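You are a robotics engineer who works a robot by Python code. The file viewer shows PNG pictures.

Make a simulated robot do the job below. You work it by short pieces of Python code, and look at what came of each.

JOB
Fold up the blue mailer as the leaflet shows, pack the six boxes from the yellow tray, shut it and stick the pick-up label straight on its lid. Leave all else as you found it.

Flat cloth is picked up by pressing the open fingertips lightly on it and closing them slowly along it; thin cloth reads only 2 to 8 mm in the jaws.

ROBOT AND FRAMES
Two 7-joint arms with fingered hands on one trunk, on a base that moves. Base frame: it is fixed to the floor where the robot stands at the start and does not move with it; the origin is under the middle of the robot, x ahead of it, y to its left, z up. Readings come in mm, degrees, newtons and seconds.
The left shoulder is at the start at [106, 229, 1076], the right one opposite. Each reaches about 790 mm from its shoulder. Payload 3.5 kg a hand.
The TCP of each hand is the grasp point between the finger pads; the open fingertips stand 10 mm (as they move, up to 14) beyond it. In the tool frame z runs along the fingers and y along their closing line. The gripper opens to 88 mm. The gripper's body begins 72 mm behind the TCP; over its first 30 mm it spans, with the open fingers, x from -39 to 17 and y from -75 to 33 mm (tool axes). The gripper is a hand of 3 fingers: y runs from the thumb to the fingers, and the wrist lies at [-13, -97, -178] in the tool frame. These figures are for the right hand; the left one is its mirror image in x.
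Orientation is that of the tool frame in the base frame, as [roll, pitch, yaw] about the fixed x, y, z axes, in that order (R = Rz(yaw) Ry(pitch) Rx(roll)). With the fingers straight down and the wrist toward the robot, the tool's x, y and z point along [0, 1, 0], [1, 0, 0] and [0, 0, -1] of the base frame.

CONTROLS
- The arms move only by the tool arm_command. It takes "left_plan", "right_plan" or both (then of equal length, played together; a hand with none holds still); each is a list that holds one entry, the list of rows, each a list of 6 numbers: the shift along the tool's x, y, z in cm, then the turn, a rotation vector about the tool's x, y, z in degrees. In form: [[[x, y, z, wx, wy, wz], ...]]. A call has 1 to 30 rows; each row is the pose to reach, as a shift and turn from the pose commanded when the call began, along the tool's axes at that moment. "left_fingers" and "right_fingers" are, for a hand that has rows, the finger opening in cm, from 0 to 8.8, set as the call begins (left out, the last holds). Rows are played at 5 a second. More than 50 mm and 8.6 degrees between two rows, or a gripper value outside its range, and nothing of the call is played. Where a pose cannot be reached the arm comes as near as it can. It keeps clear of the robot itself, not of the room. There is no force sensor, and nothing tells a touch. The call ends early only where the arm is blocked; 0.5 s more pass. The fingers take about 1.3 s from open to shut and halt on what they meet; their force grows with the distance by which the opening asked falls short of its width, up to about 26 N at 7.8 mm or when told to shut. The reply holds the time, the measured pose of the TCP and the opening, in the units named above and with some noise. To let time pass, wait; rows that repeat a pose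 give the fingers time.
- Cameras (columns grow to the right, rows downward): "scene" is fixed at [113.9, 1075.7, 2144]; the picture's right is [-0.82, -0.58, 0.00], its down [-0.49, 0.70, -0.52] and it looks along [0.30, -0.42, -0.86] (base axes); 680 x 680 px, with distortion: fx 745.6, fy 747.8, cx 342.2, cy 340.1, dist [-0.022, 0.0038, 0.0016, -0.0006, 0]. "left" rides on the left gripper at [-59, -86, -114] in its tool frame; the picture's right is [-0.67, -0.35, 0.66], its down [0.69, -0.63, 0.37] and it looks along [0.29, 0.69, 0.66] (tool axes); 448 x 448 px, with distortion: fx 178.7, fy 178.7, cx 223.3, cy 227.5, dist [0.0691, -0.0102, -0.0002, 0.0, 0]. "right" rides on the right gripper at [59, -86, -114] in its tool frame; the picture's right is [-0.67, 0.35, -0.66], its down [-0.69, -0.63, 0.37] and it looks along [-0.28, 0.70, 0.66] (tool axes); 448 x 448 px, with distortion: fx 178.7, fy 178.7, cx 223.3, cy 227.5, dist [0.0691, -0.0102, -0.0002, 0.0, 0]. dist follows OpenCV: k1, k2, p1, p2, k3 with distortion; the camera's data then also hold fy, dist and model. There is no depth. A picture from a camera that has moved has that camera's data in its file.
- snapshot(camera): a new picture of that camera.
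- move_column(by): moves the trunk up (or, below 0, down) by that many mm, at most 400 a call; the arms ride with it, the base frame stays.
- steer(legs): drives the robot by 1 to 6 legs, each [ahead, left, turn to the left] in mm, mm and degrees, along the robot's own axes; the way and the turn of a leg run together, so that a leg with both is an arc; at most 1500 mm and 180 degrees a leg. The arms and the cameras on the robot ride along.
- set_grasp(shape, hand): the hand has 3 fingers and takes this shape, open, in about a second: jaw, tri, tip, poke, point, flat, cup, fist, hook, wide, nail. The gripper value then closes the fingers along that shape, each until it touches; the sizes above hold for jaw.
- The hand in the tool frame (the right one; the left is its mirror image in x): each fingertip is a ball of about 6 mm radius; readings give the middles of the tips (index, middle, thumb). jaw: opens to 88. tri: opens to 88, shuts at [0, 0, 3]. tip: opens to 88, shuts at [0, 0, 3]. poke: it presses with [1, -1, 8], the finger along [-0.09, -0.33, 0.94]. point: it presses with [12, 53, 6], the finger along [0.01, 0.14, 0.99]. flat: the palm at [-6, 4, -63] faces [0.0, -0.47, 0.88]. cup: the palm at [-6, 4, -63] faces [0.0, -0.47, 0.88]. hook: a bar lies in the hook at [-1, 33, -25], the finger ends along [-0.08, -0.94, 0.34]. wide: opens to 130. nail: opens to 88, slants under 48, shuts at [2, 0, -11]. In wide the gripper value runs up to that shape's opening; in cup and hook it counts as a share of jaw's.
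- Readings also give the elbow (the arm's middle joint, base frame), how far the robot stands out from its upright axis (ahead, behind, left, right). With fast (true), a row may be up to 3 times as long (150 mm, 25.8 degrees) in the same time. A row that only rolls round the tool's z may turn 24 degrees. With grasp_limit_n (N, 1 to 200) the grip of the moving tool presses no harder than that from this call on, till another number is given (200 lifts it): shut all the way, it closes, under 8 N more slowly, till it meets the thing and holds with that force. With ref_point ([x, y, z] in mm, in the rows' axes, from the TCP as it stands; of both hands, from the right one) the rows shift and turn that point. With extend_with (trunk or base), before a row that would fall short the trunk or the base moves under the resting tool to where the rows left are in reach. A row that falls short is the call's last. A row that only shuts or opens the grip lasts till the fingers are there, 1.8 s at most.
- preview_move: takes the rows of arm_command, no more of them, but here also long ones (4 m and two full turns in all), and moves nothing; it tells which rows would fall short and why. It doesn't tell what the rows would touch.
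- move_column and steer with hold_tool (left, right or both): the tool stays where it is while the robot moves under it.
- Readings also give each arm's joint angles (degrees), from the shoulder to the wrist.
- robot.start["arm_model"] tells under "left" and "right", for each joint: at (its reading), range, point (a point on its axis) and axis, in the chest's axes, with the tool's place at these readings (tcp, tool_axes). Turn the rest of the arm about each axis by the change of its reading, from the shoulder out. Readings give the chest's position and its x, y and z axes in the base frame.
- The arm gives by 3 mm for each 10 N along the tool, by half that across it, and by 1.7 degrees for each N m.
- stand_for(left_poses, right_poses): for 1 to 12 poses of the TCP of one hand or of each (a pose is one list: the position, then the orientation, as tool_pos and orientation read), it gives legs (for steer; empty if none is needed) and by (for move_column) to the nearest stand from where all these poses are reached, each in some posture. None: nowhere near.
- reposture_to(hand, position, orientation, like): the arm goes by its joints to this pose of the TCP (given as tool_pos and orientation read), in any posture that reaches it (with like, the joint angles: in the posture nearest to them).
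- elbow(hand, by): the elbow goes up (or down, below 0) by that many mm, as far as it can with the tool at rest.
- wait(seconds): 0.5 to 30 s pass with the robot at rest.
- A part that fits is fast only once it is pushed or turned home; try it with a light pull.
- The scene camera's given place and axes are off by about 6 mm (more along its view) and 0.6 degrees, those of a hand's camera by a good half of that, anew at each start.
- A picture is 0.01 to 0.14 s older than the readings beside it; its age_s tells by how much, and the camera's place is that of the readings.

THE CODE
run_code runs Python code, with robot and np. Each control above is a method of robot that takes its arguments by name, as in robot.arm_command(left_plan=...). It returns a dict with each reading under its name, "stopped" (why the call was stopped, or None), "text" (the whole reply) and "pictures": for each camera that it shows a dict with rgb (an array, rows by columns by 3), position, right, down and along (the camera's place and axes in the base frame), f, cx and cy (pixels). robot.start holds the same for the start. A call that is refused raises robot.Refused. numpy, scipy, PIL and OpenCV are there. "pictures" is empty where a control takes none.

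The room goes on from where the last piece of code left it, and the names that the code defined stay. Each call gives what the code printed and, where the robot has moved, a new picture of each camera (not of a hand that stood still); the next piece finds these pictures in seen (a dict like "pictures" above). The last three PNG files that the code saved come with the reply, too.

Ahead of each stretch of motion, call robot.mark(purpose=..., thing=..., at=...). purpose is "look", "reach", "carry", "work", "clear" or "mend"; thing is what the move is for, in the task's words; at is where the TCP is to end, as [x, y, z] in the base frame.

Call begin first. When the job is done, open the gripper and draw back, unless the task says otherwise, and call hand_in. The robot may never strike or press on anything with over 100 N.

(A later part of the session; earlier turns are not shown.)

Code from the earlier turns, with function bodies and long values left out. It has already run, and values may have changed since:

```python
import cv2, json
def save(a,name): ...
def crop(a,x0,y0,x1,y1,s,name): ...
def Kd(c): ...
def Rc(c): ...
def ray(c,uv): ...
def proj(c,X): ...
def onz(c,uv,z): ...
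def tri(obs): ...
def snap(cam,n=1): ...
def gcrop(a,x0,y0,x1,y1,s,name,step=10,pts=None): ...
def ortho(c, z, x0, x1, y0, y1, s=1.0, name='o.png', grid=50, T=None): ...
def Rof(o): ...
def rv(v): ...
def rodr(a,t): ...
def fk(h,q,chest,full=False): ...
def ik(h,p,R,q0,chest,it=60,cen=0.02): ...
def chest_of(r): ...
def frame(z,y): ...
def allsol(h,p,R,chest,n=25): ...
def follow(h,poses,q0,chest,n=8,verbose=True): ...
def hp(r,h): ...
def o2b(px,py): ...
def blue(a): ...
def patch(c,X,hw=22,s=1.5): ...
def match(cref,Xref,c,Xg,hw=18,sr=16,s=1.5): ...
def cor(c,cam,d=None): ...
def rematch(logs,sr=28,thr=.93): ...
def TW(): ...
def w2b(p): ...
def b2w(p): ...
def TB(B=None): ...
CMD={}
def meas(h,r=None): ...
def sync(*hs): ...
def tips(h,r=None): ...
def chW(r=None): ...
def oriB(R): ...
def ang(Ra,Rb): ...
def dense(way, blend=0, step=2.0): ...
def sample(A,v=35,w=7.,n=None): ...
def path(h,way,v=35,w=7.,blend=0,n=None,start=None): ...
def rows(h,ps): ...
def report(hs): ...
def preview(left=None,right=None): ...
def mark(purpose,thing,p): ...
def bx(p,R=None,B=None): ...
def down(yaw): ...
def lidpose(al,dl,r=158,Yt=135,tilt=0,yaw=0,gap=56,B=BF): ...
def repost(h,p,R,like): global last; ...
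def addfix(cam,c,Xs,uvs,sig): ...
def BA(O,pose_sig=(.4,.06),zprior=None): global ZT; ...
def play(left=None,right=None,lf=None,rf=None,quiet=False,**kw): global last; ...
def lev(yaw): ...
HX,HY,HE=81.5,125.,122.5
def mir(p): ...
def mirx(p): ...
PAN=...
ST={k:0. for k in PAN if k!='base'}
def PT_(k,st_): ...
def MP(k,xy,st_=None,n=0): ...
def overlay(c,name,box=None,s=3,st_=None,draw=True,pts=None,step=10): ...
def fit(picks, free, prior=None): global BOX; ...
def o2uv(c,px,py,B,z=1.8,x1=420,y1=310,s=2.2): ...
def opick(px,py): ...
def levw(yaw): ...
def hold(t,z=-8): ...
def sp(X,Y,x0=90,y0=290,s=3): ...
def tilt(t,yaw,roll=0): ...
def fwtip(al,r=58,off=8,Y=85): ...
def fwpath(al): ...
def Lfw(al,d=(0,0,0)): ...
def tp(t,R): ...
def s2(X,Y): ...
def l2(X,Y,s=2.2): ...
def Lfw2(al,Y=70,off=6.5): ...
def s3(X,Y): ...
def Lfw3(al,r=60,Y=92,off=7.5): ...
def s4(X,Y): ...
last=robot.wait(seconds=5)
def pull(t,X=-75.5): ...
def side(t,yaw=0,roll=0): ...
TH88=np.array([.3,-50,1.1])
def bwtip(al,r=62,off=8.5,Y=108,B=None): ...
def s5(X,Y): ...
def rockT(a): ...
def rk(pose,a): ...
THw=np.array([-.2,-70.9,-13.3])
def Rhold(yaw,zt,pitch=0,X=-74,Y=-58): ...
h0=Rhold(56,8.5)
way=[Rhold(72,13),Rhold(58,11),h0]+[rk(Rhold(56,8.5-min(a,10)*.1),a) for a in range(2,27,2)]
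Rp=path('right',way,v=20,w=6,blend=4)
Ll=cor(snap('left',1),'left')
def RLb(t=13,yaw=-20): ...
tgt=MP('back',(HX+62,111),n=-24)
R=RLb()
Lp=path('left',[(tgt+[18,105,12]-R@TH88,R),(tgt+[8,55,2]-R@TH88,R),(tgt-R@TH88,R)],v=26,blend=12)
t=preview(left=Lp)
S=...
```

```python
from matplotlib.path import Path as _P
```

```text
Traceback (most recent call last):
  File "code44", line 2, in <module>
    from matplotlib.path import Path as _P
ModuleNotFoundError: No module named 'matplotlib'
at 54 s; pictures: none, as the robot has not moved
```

```python
def handS(h,tp_):
    m=-1 if h=='left' else 1; tp_=np.array(tp_,float)*[m,1,1]; out=[]
    def chain(nm,pts,rs,n=4):
        for (a,ra),(b,rb_) in zip(zip(pts,rs),list(zip(pts,rs))[1:]):
            for t in np.linspace(0,1,n,endpoint=False): out.append((nm,np.array(a)*(1-t)+np.array(b)*t,ra*(1-t)+rb_*t))
    for nm,k,t in(('idx',np.array([7,21,-66.]),tp_[0]),('mid',np.array([-12,21,-68.]),tp_[1])):
        d=t-k;L=np.linalg.norm(d);nrm=np.array([0,d[2],-d[1]])/L;b=np.sqrt(max(41**2-(L/2)**2,16))
        chain(nm,[k,k+d*.5+nrm*b*.8,k+d*.78+nrm*b*.5,t],[9,7.5,7,6]);out.append((nm+'T',t,6))
    k=np.array([2,-18,-74.]);t=tp_[2];d=t-k;L=np.linalg.norm(d);nrm=-np.array([0,d[2],-d[1]])/L;b=np.sqrt(max(42**2-(L/2)**2,16))
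    chain('thb',[k,k+d*.25+nrm*b*.4,k+d*.55+nrm*b*.7,k+d*.8+nrm*b*.5,t],[12,13,8,7.5,6]);out.append(('thbT',t,6))
    for x in(6,-12): chain('palm',[(x,14,-72),(x-2,-20,-97),(x-4,-45,-115)],[12,13,13])
    ax=np.array([0,.6,.8]);u=np.array([0,.8,-.6])
    for a in np.linspace(0,2*np.pi,12,endpoint=False): out.append(('flange',np.array([-13,-56,-124])+25*(np.cos(a)*u+np.sin(a)*np.array([1,0,0])),13))
    out+=[('wrist',np.array([-13,-80,-155.]),35),('wrist',np.array([-13,-97,-178.]),45),('cam',np.array([62,-93,-120.]),20),('cam',np.array([40,-80,-126.]),7)]
    return [o[0] for o in out],np.array([o[1] for o in out])*[m,1,1],np.array([o[2] for o in out],float)
def jawtips(h,g):
    m=-1 if h=='left' else 1; y=g/2+6.3; z=3 if g<70 else 2
    if g>90: z=2-(g-88)/42*14
    return np.array([[5*m,y,z],[-9*m,y,z],[0,-y,z-1]])
def clear(h,pose,tp_=None,st_=None,thr=12,other=None,show=True):
    tp_=last[h+'_fingertips'] if tp_ is None else (jawtips(h,tp_) if np.isscalar(tp_) else tp_)
    nm,C,r=handS(h,tp_); C=C@pose[1].T+pose[0]; res={}
    def add(a,b,d):
        if d<thr and d<res.get((a,b),1e9): res[(a,b)]=d
    for k in PAN:
        T=PT_(k,ST if st_ is None else st_); q=(C-T[:3,3])@T[:3,:3]; poly=np.array(PAN[k][3],np.float32)
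        for n_,p,rr in zip(nm,q,r):
            if abs(p[2])>rr+thr+2: continue
            d=max(0,-cv2.pointPolygonTest(poly,(float(p[0]),float(p[1])),True)); add(n_,k,np.hypot(d,max(0,abs(p[2])-1.5))-rr)
    for n_,p,rr in zip(nm,C,r): add(n_,'table',np.hypot(max(0,-p[0]),max(0,p[2]) if p[2]>-25 else p[2]+25)-rr)
    if other:
        n2,C2,r2=handS(other[0],other[2] if len(other)>2 else last[other[0]+'_fingertips']); C2=C2@other[1][1].T+other[1][0]
        D=np.linalg.norm(C[:,None]-C2[None],axis=2)-r[:,None]-r2[None]; i,j=np.unravel_index(D.argmin(),D.shape)
        if D[i,j]<40: res[(nm[i],'OTHER '+n2[j])]=D[i,j]
    s=', '.join('%s-%s %.0f'%(a,b,d) for (a,b),d in sorted(res.items(),key=lambda x:x[1]))
    if show: print('   ',s)
    return s
def stx(**k): s_=dict(ST);s_.update(k);return s_
for t_,yw in((13,-5),(18,-5),(16,-10),(20,0)):
    R=side(t_,yw);print(t_,yw)
    for d in([14,105,8],[6,55,0],[0,0,0]): clear('left',(tgt+d-R@TH88,R))
    for a in(60,80,100,135): print(a,end='');clear('left',(bwtip(a,Y=111)-R@TH88,R),st_=stx(pitch=0,back=a,lid=0 if a<118 else 116-a),other=('right',Rhold(56,8.5)))
    preview(left=[(tgt+[14,105,8]-R@TH88,R),(tgt-R@TH88,R)])
```

```text
13 -5
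    
    
    wrist-iL 5, flange-eBL 10, thb-eBL 11
60    thb-eBL -0, thb-back 0, thbT-back 1, thb-lid 7, thbT-eBL 7, thb-dL 8, thbT-lid 8
80    thbT-back 1, thb-back 1, thb-eBL 1, thb-lid 7, thbT-eBL 7, thbT-lid 8, thb-dL 9
100    thbT-back 1, thb-back 2, thb-eBL 3, thbT-eBL 7, thb-lid 8, thbT-lid 8, thb-dL 11
135    thbT-back 1, thb-back 2, thb-eBL 4, thbT-eBL 8, thbT-lid 8, thb-lid 8, thb-dL 11, thbT-dL 12
every row is in reach
18 -5
    
    
    thb-dL 8, thb-eBL 8, palm-dL 9, flange-eBL 9, thb-back 12
60    thb-eBL -1, thb-back -1, thbT-back 1, thb-dL 6, thb-lid 6, thbT-eBL 7, thbT-lid 8
80    thbT-back 1, thb-back 1, thb-eBL 1, thb-lid 7, thbT-eBL 7, thb-dL 8, thbT-lid 8
100    thbT-back 1, thb-back 2, thb-eBL 3, thbT-eBL 7, thb-lid 8, thbT-lid 8, thb-dL 10, cam-dL 11
135    thbT-back 1, thb-back 2, thb-eBL 4, thbT-eBL 8, thbT-lid 8, thb-lid 8, thb-dL 11, thbT-dL 12
every row is in reach
16 -10
    
    
    thb-dL 8, thb-eBL 11, palm-dL 11, flange-eBL 11
60    thb-eBL 0, thb-back 1, thbT-back 1, thb-lid 6, thb-dL 7, thbT-eBL 7, thbT-lid 8
80    thbT-back 1, thb-back 1, thb-eBL 2, thb-lid 7, thbT-eBL 7, thbT-lid 8, thb-dL 9
100    thbT-back 1, thb-back 2, thb-eBL 4, thbT-eBL 7, thb-lid 8, thbT-lid 8, thb-dL 11
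135    thbT-back 1, thb-back 3, thb-eBL 4, thbT-eBL 8, thbT-lid 8, thb-lid 9, thb-dL 12, thbT-dL 12
every row is in reach
20 0
    
    
    thb-eBL 5, flange-eBL 8, palm-dL 8, thb-dL 8, wrist-iL 10, thb-back 11
60    thb-eBL -3, thb-back -2, thbT-back 1, thb-dL 4, thb-lid 6, thbT-eBL 7, thbT-lid 8
80    thb-eBL -0, thb-back 0, thbT-back 1, thb-lid 6, thb-dL 7, thbT-eBL 7, thbT-lid 8
100    thbT-back 1, thb-back 1, thb-eBL 2, thb-lid 7, thbT-eBL 7, cam-dL 8, thb-dL 8, thbT-lid 8
135    thbT-back 1, thb-back 2, thb-eBL 4, cam-dL 7, thbT-eBL 8, thb-lid 8, thbT-lid 8, thb-dL 11, thbT-dL 12
every row is in reach
at 54 s; pictures: scene
```

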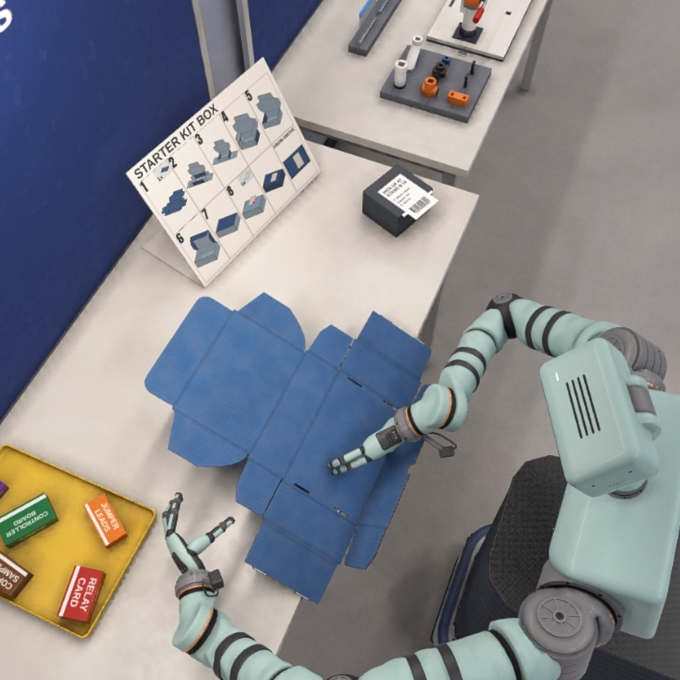

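```python
R=side(16,-10); tgt2=tgt+[-2,0,-5]
Lp=path('left',[(tgt2+[14,108,6]-R@TH88,R),(tgt2+[6,55,0]-R@TH88,R),(tgt2-R@TH88,R)],v=26,blend=10)
for p in Lp: clear('left',p)
t=preview(left=Lp)
if 'every row' in t:
    mark('reach','blue mailer back wall',Lp[-1][0]); play(left=Lp); print(b2w(last['left_elbow']))
    S=cor(snap('scene',1),'scene');overlay(S,'s0.png',(130,290,480,680),3,pts=tips('left'))
```

```text
flange-eBL 10
every row is in reach
t 55.9 rows 8
left W[222.8 101.5  53.9] gap 86.1 q[  93   44 -107   49   24   51  127] dev [0.8 0.4 0.4] rot [ 0.1 -0.2  0. ]
    tipsW [[271.8, 90.1, 58.1], [272.8, 91.8, 43.5], [173.4, 109.4, 53.0]] tool [[-4.7, 50.3, 1.5], [9.9, 50.9, 3.8], [0.4, -50.0, 1.0]]
[-96.69 344.58 223.75]
at 56 s; pictures: scene, left, s0.png
```

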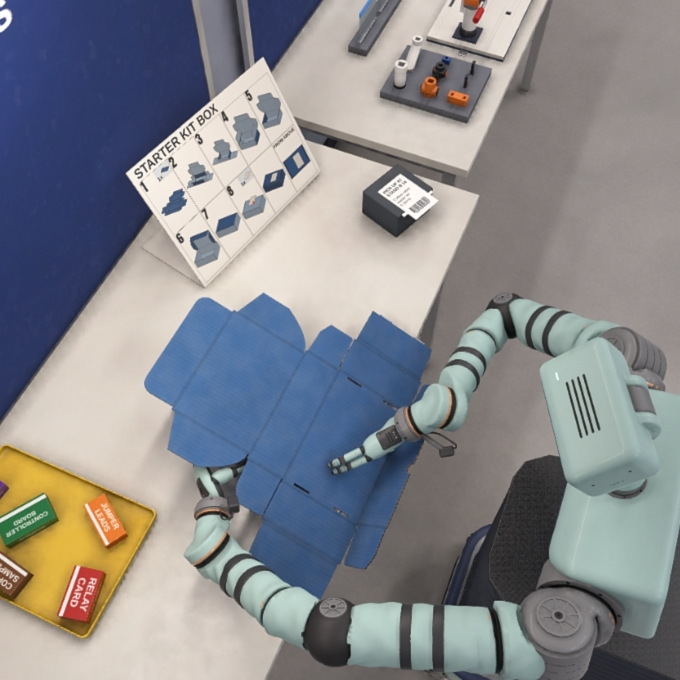

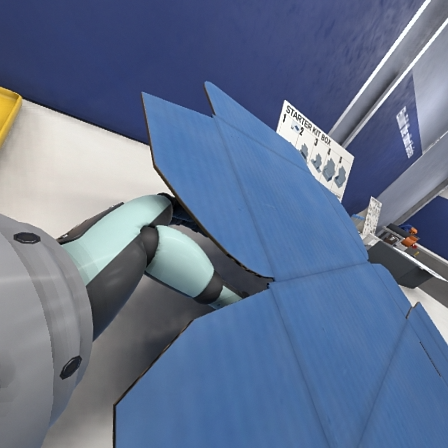

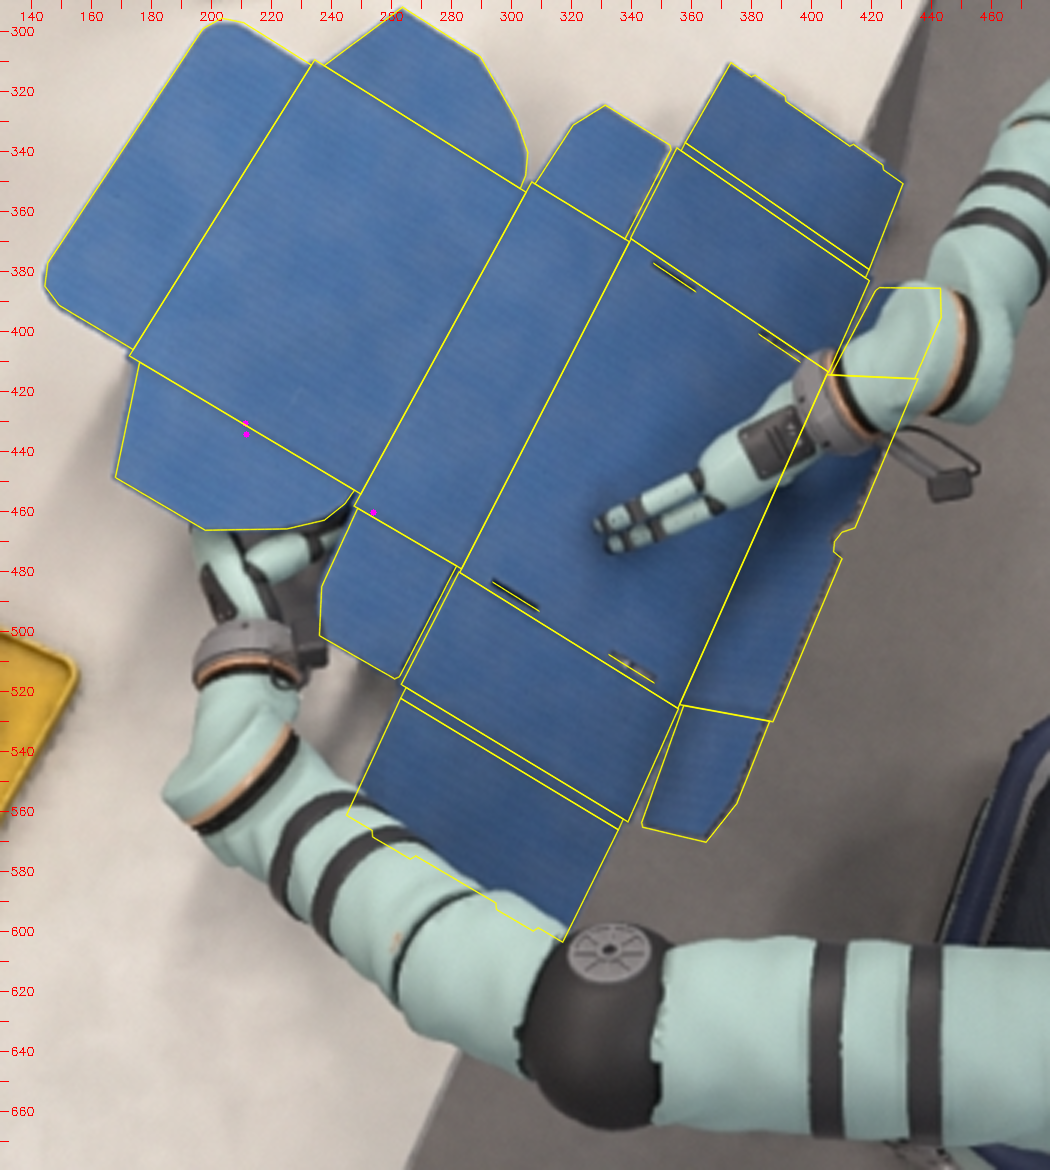

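```python
sync('left')
def Lbw(al,off=8):
    R=side(np.interp(al,[50,100,135],[16,15,19]),np.interp(al,[50,100],[-10,-17])); return bwtip(al,np.interp(al,[50,135],[68,58]),off,111)-R@TH88,R
Rp=[rk(Rhold(56,7.5),a) for a in(23,17,11,5,1)]+[Rhold(56,4,.6),Rhold(56,1.5,.6)]
l0=CMD['left'];l1=Lbw(50)
Lp=[(l0[0]*(1-t)+l1[0]*t,l1[1]) for t in(0,.1,.4,.7,1,1)]+path('left',[Lbw(a) for a in range(52,93,2)],v=11,start=l1)
print(len(Lp)); t=preview(left=Lp)
mark('work','blue mailer back wall',Lbw(135)[0]); play(left=Lp,right=Rp)
ST.update(pitch=0,back=92,lid=0)
S=cor(snap('scene',1),'scene');overlay(S,'s0.png',(180,250,480,630),3,pts=tips('left'))
Rr=cor(snap('right',1),'right');overlay(Rr,'r0.png',s=2.2)
```

```text
12
every row is in reach
t 58.8 rows 12
left W[175.6  95.9  69.5] gap 82.0 q[  95   51 -106   63   23   50  124] dev [-0.8 -1.1  4.1] rot [-0.1  0.3  0.1]
    tipsW [[223.3, 79.6, 73.4], [224.2, 80.9, 58.7], [126.3, 106.8, 76.0]] tool [[-4.7, 50.3, 1.5], [9.9, 50.9, 3.8], [-6.9, -50.4, 1.1]]
right W[ 7.8  0.1 -4.8] gap 129.5 q[ 66  41 -52 114  75 -80  46] dev [ 3.3 -1.5  6.7] rot [ 0.6 -0.9  0.2]
    tipsW [[43.7, 61.2, 8.9], [56.3, 54.1, 6.8], [-33.0, -58.3, 7.6]] tool [[5.2, 71.0, -12.3], [-9.1, 72.3, -10.1], [0.1, -70.9, -13.9]]
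at 59 s; pictures: scene, right, left, s0.png, r0.png
```

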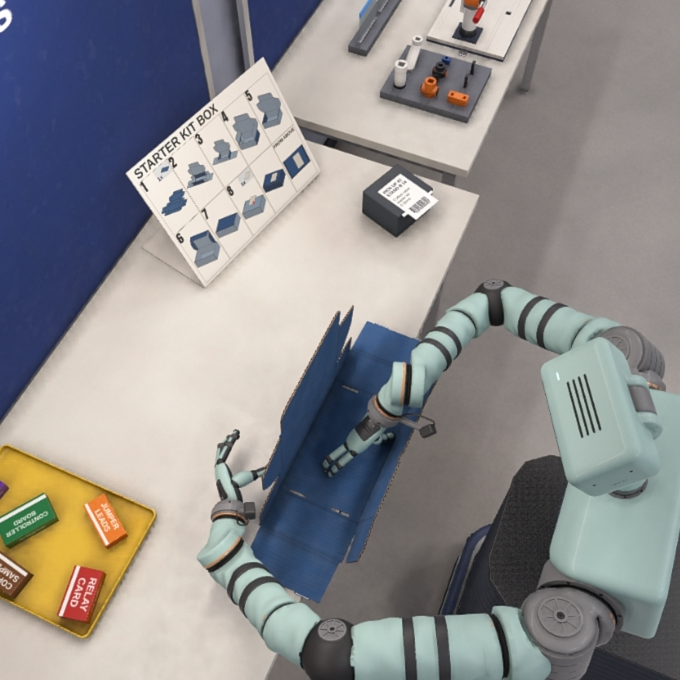

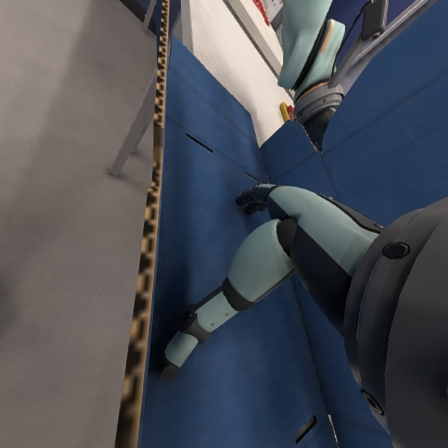

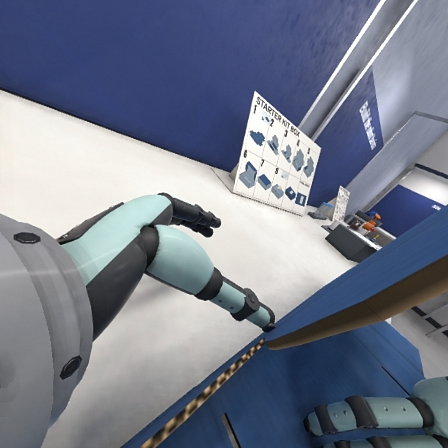

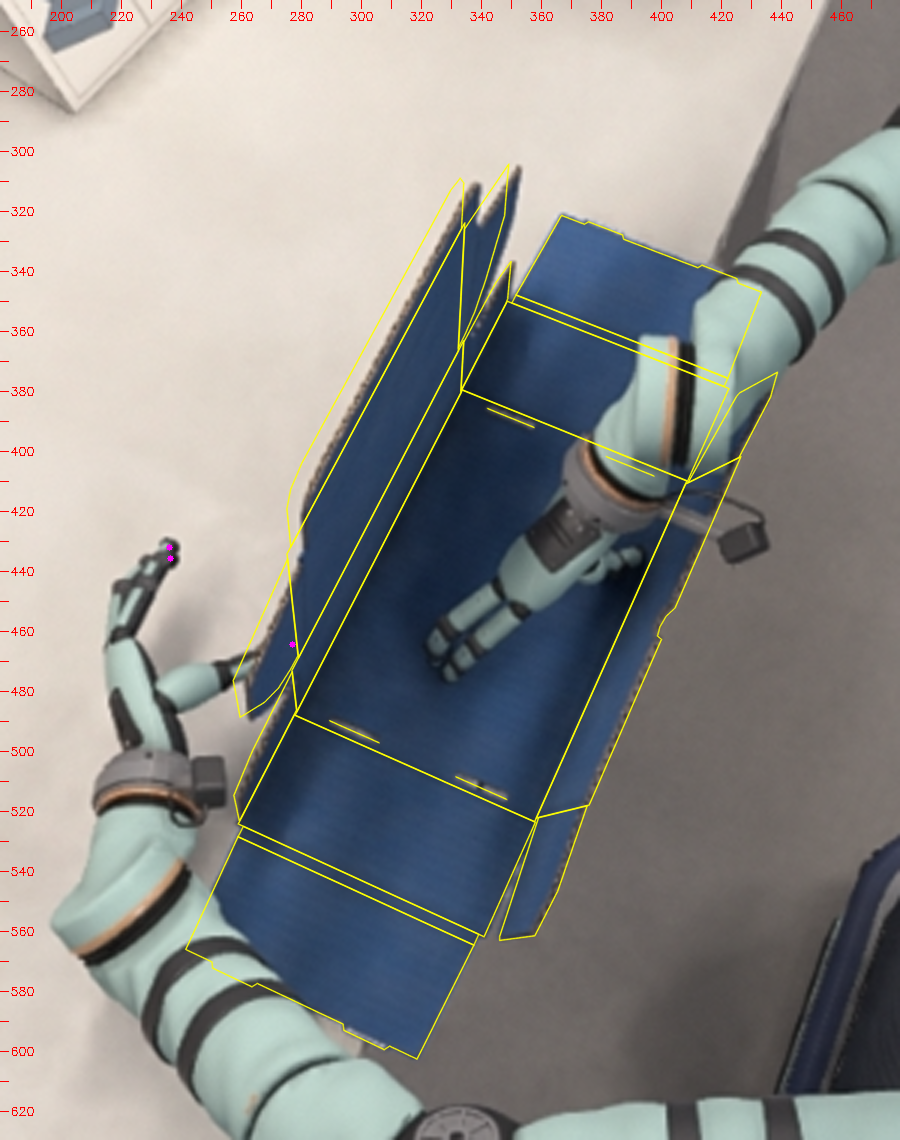

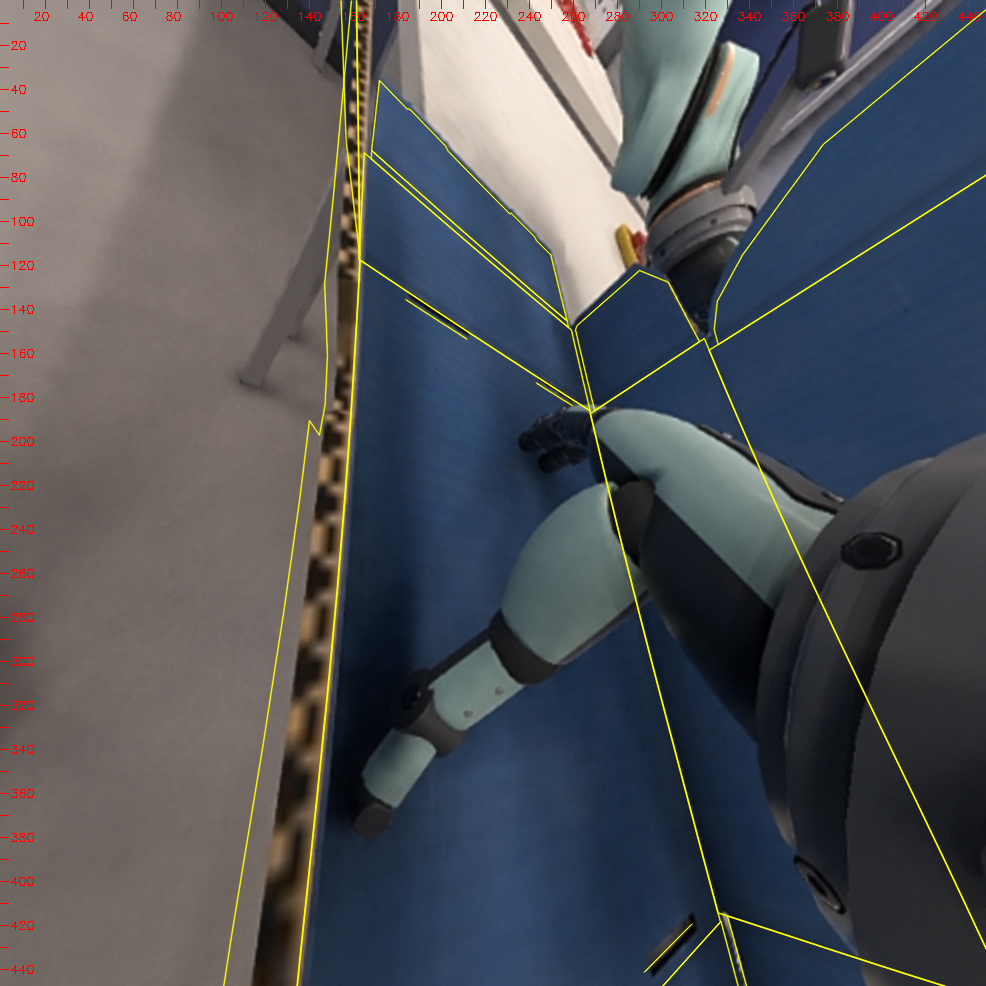

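```python
Ll=cor(snap('left',3),'left');overlay(Ll,'l0.png',(200,250,340,400),7,pts=tips('left'),draw=False);overlay(Ll,'l1.png',(100,200,448,448),3,pts=tips('left'))
T=PT_('back',ST); print((tips('left')[2]-T[:3,3])@T[:3,:3]); clear('left',meas('left'))
```

```text
[156.35 108.12  -6.77]
    thbT-back -1, thbT-lid -1, thb-lid 1, thb-back 1, thb-dL 2, thbT-dL 3, thb-eBL 4, thbT-eBL 9
at 59 s; pictures: l0.png, l1.png
```

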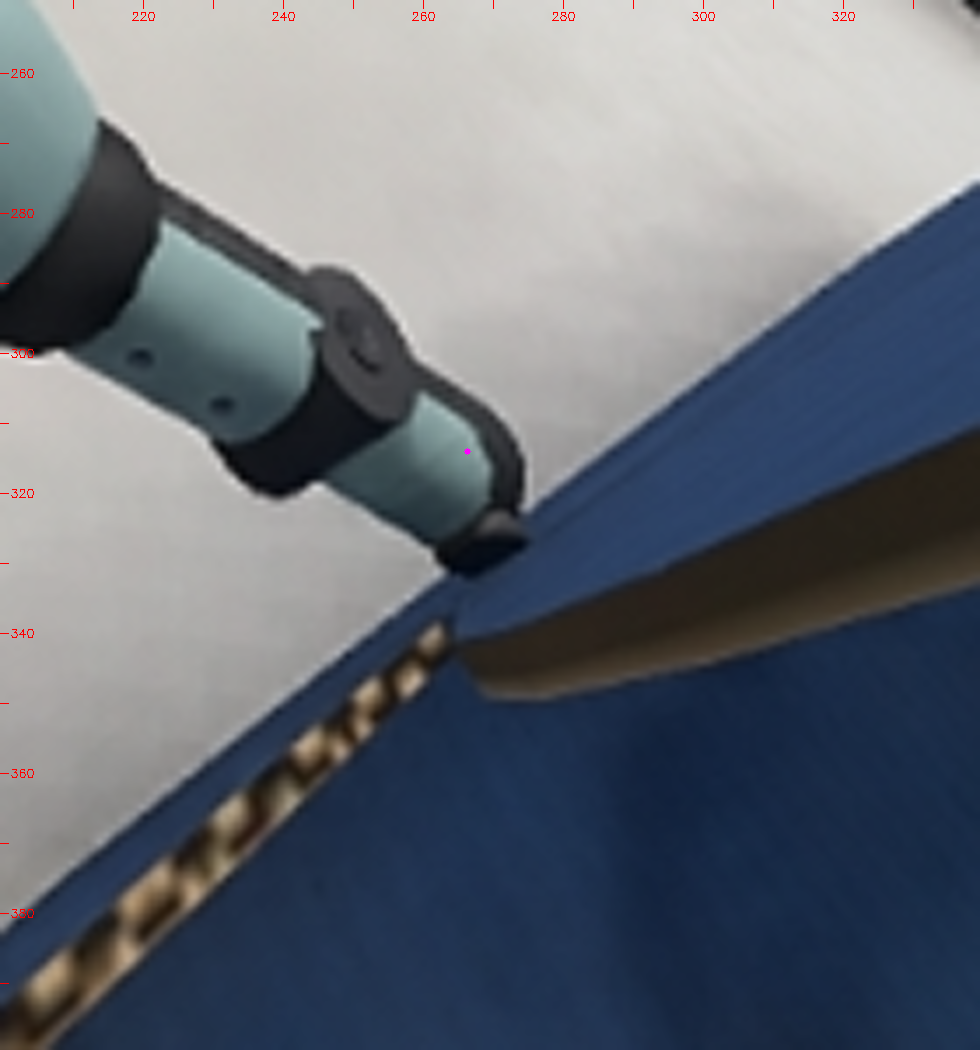

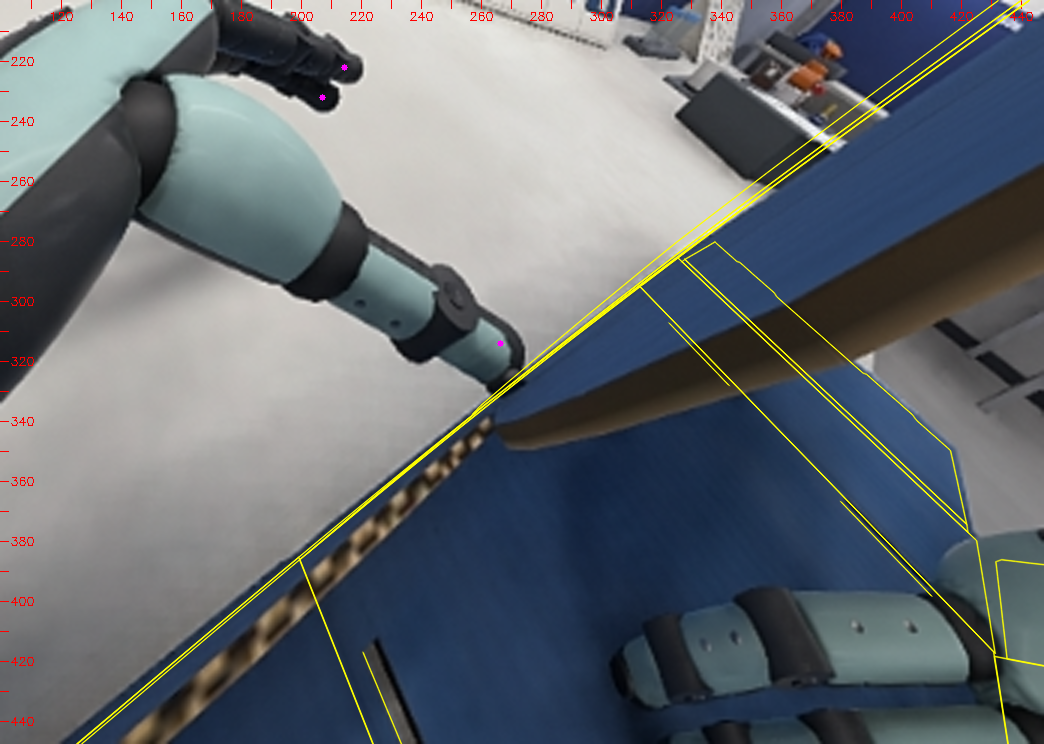

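```python
def Lbw2(al,off=9):
    R=side(np.interp(al,[95,135],[15,38]),np.interp(al,[95,135],[-17,-28]),np.interp(al,[95,135],[0,8])); return bwtip(al,np.interp(al,[95,135],[67,62]),off,np.interp(al,[95,135],[110,108]))-R@TH88,R
print(Lbw2(135)[1])
for a in(95,105,115,125,135,140): print(a,end='');clear('left',Lbw2(a),88,st_=stx(back=a,lid=0 if a<118 else 116-a),other=('right',meas('right')),thr=15)
for a in (125,135): clear('right',meas('right'),st_=stx(back=a,lid=116-a),thr=15)
Lp=path('left',[Lbw2(a) for a in range(97,140,2)],v=10,w=5); print(len(Lp)); t=preview(left=Lp)
```

```text
[[ 0.41  0.83 -0.37]
 [ 0.47 -0.54 -0.7 ]
 [-0.78  0.11 -0.62]]
95    thbT-back 1, thb-back 3, thbT-lid 4, thb-lid 4, thb-eBL 5, thb-dL 8, thbT-dL 8, thbT-eBL 8
105    thbT-back 1, thb-back 3, thbT-lid 5, thb-lid 6, thb-eBL 6, thb-dL 9, thbT-eBL 9, thbT-dL 10
115    thbT-back 2, thb-back 4, thbT-lid 6, thb-lid 7, thb-eBL 8, thbT-eBL 9, thb-dL 10, thbT-dL 11
125    thbT-back 2, thb-back 4, thbT-lid 7, thb-lid 8, thb-eBL 9, thbT-eBL 10, thb-dL 11, thbT-dL 12
135    thbT-back 2, thb-back 5, thbT-lid 8, thb-lid 9, thb-eBL 10, thbT-eBL 10, thb-dL 12, thbT-dL 12
140    thbT-back 2, thb-back 5, thbT-lid 8, thb-lid 10, thb-eBL 10, thbT-eBL 10, thbT-dL 12, thb-dL 12
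    midT-base -2, thbT-base -1, idxT-base 0, midT-table 1, mid-base 2, thb-base 3, idxT-table 3, idx-base 5, thbT-front 5, mid-table 5, thb-front 7, idx-table 7, wrist-lid 10, wrist-tuck 11, wrist-dR 15
    wrist-lid -3, wrist-tuck -2, midT-base -2, thbT-base -1, idxT-base 0, midT-table 1, mid-base 2, thb-base 3, idxT-table 3, wrist-dR 3, idx-base 5, thbT-front 5, mid-table 5, thb-front 7, flange-lid 7, idx-table 7
8
every row is in reach
at 59 s; pictures: scene
```

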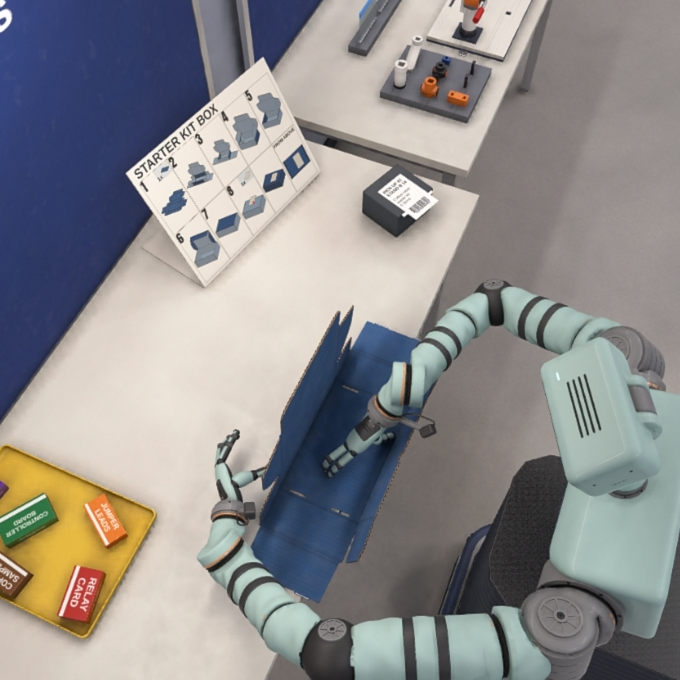

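```python
mark('work','blue mailer back wall',Lp[-1][0]); play(left=Lp); report(['right'])
ST.update(back=133,lid=-17)
S=cor(snap('scene',1),'scene');overlay(S,'s0.png',(200,250,500,630),3,pts=tips('left'))
Ll=cor(snap('left',1),'left');overlay(Ll,'l0.png',s=2.2)
Rr=cor(snap('right',1),'right');overlay(Rr,'r0.png',s=2.2)
```

```text
t 61.2 rows 8
left W[123.   82.2  60.4] gap 84.5 q[ 106   54 -114   74    9   46  117] dev [-0.3  1.1  5. ] rot [ 0.1  0.6 -0.4]
    tipsW [[162.4, 51.4, 68.1], [167.9, 56.4, 55.3], [81.2, 108.1, 53.8]] tool [[-4.7, 50.3, 1.5], [9.9, 50.9, 3.8], [0.5, -49.6, 2.0]]
right W[ 7.4  0.4 -4.7] gap 129.5 q[ 66  41 -52 114  75 -80  46] dev [ 2.9 -1.3  6.8] rot [ 0.7 -1.   0.2]
    tipsW [[43.4, 61.5, 9.1], [54.9, 53.6, 8.5], [-33.9, -57.8, 6.8]] tool [[5.2, 71.0, -12.3], [-8.7, 71.1, -11.6], [0.7, -71.1, -13.2]]
at 61 s; pictures: scene, left, s0.png, l0.png, r0.png
```

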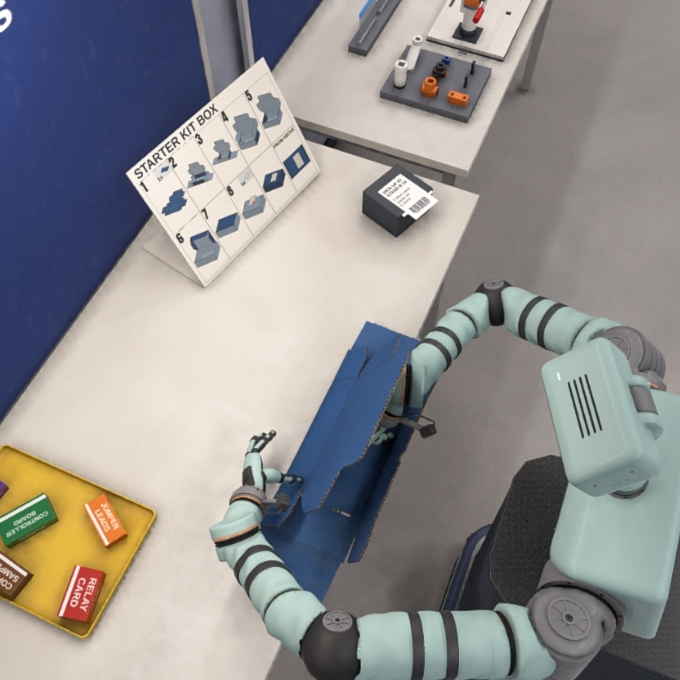

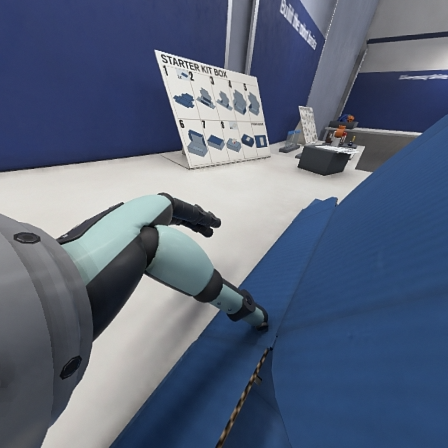

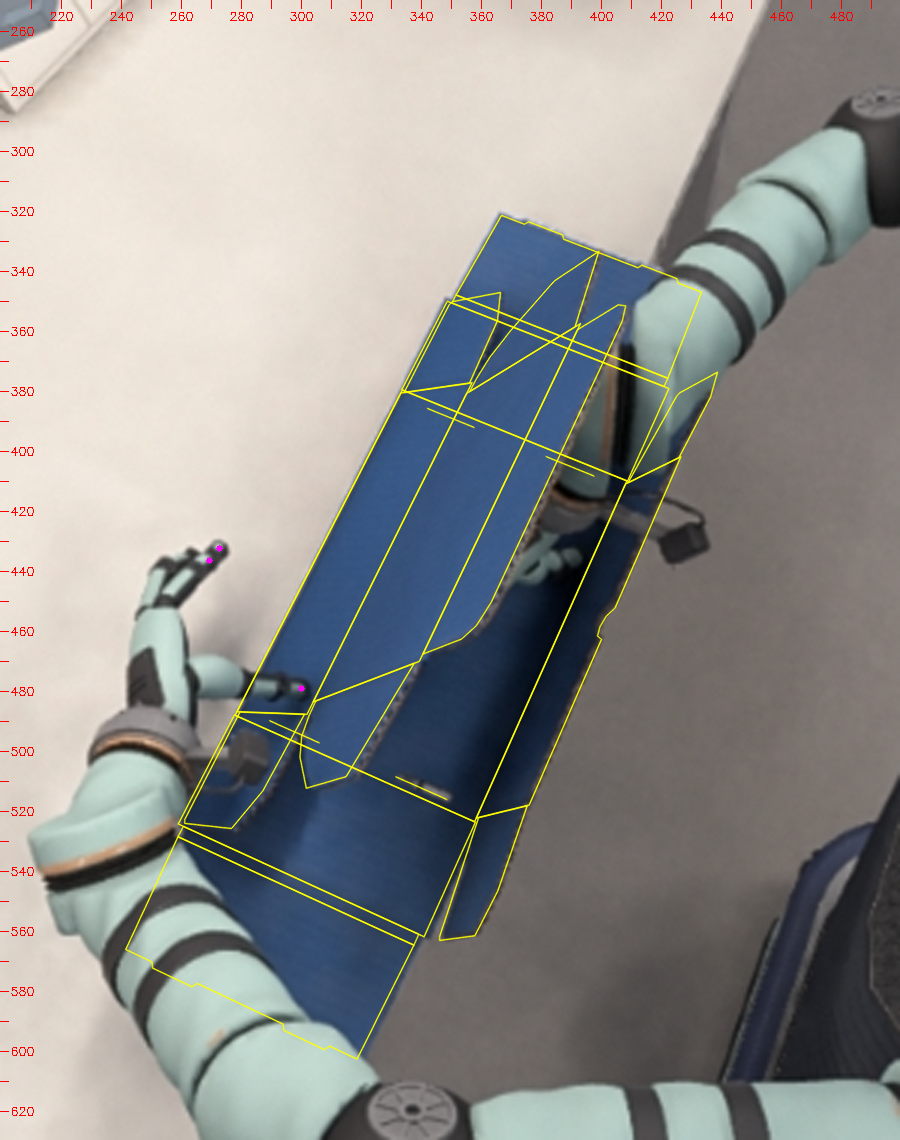

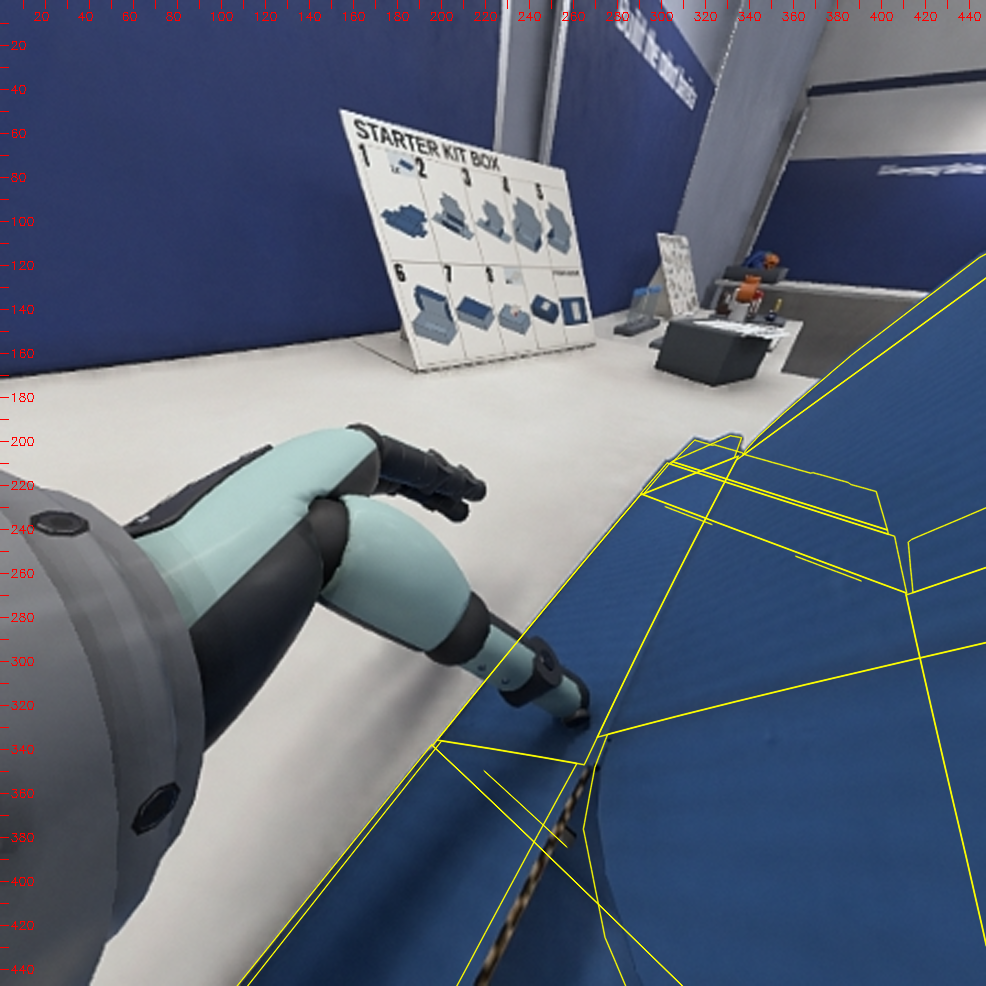

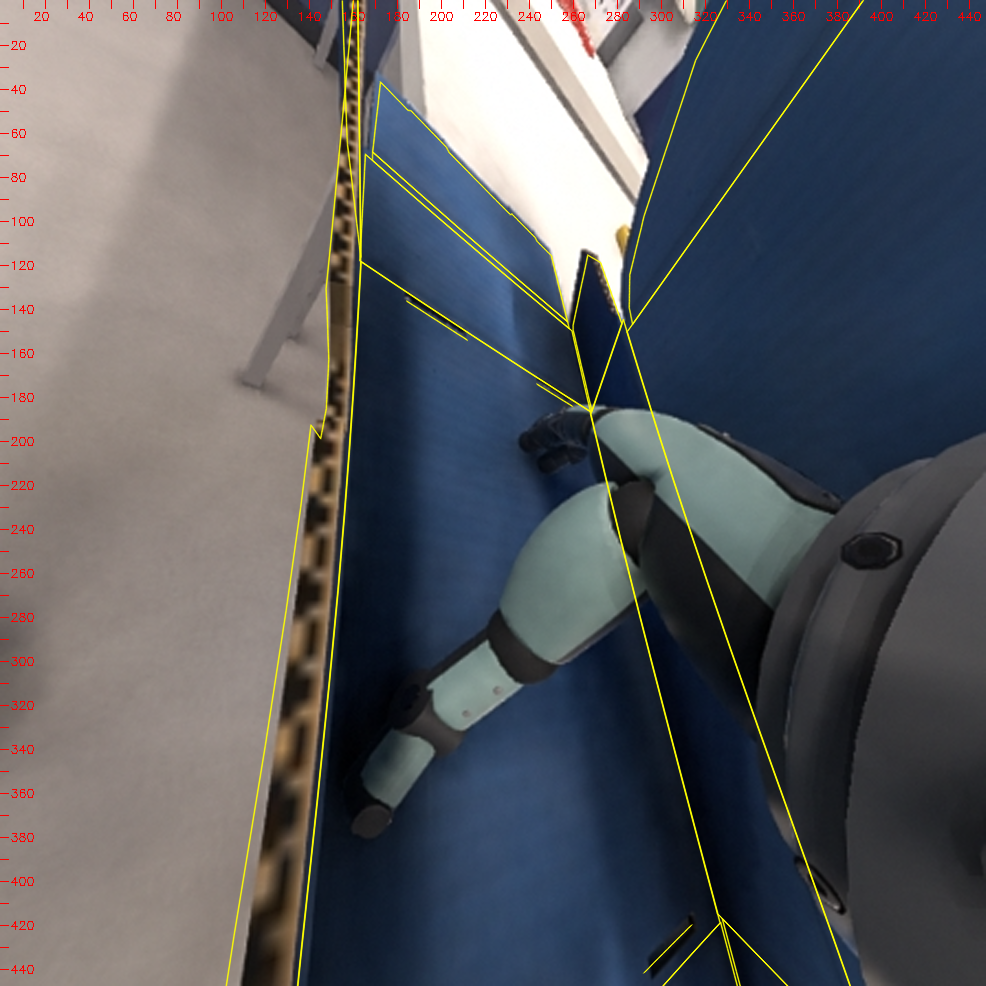

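```python
Lp=path('left',[Lbw2(a) for a in range(141,151,2)],v=6)
play(left=Lp); r1=last
ST.update(back=146,lid=-30)
Ll=cor(snap('left',1),'left');overlay(Ll,'l1.png',s=2.2)
last=robot.wait(seconds=6); report(['left'])
way=[Lbw2(a,o) for a,o in((140,11),(125,11),(110,12),(100,14))]
Lp=path('left',way,v=16,w=6)
mark('clear','blue mailer back wall',Lp[-1][0]); play(left=Lp)
ST.update(back=93,lid=-15)
Ll=cor(snap('left',1),'left');overlay(Ll,'l0.png',s=2.2)
S=cor(snap('scene',1),'scene');overlay(S,'s0.png',(180,250,480,630),3,pts=tips('left'))
```

```text
t 62.5 rows 4
left W[117.8  83.2  54.4] gap 84.5 q[ 105   54 -114   76   10   45  116] dev [2.2 2.  6.8] rot [ 0.4  0.5 -0.5]
    tipsW [[157.1, 52.3, 62.1], [162.7, 57.3, 49.3], [75.1, 107.5, 50.5]] tool [[-4.7, 50.3, 1.5], [9.9, 50.9, 3.8], [-2.8, -49.2, 1.9]]
left W[116.4  79.4  53.5] gap 84.5 q[ 105   54 -114   76   10   44  116] dev [ 0.8 -1.8  5.9] rot [ 0.3  0.7 -0.4]
    tipsW [[155.8, 48.6, 61.1], [161.3, 53.6, 48.3], [76.4, 105.5, 48.4]] tool [[-4.7, 50.3, 1.5], [9.9, 50.9, 3.8], [0.2, -48.1, 0.4]]
t 70.2 rows 7
left W[169.9  92.8  72.4] gap 84.5 q[  97   51 -108   62   20   52  124] dev [-2.2 -0.6  1.6] rot [ 0.1 -0.  -0.3]
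    tipsW [[216.5, 73.7, 77.2], [218.0, 75.7, 62.6], [119.5, 112.6, 70.9]] tool [[-4.7, 50.3, 1.5], [9.9, 50.9, 3.8], [1.2, -54.1, -2.0]]
at 70 s; pictures: scene, left, l1.png, l0.png, s0.png
```

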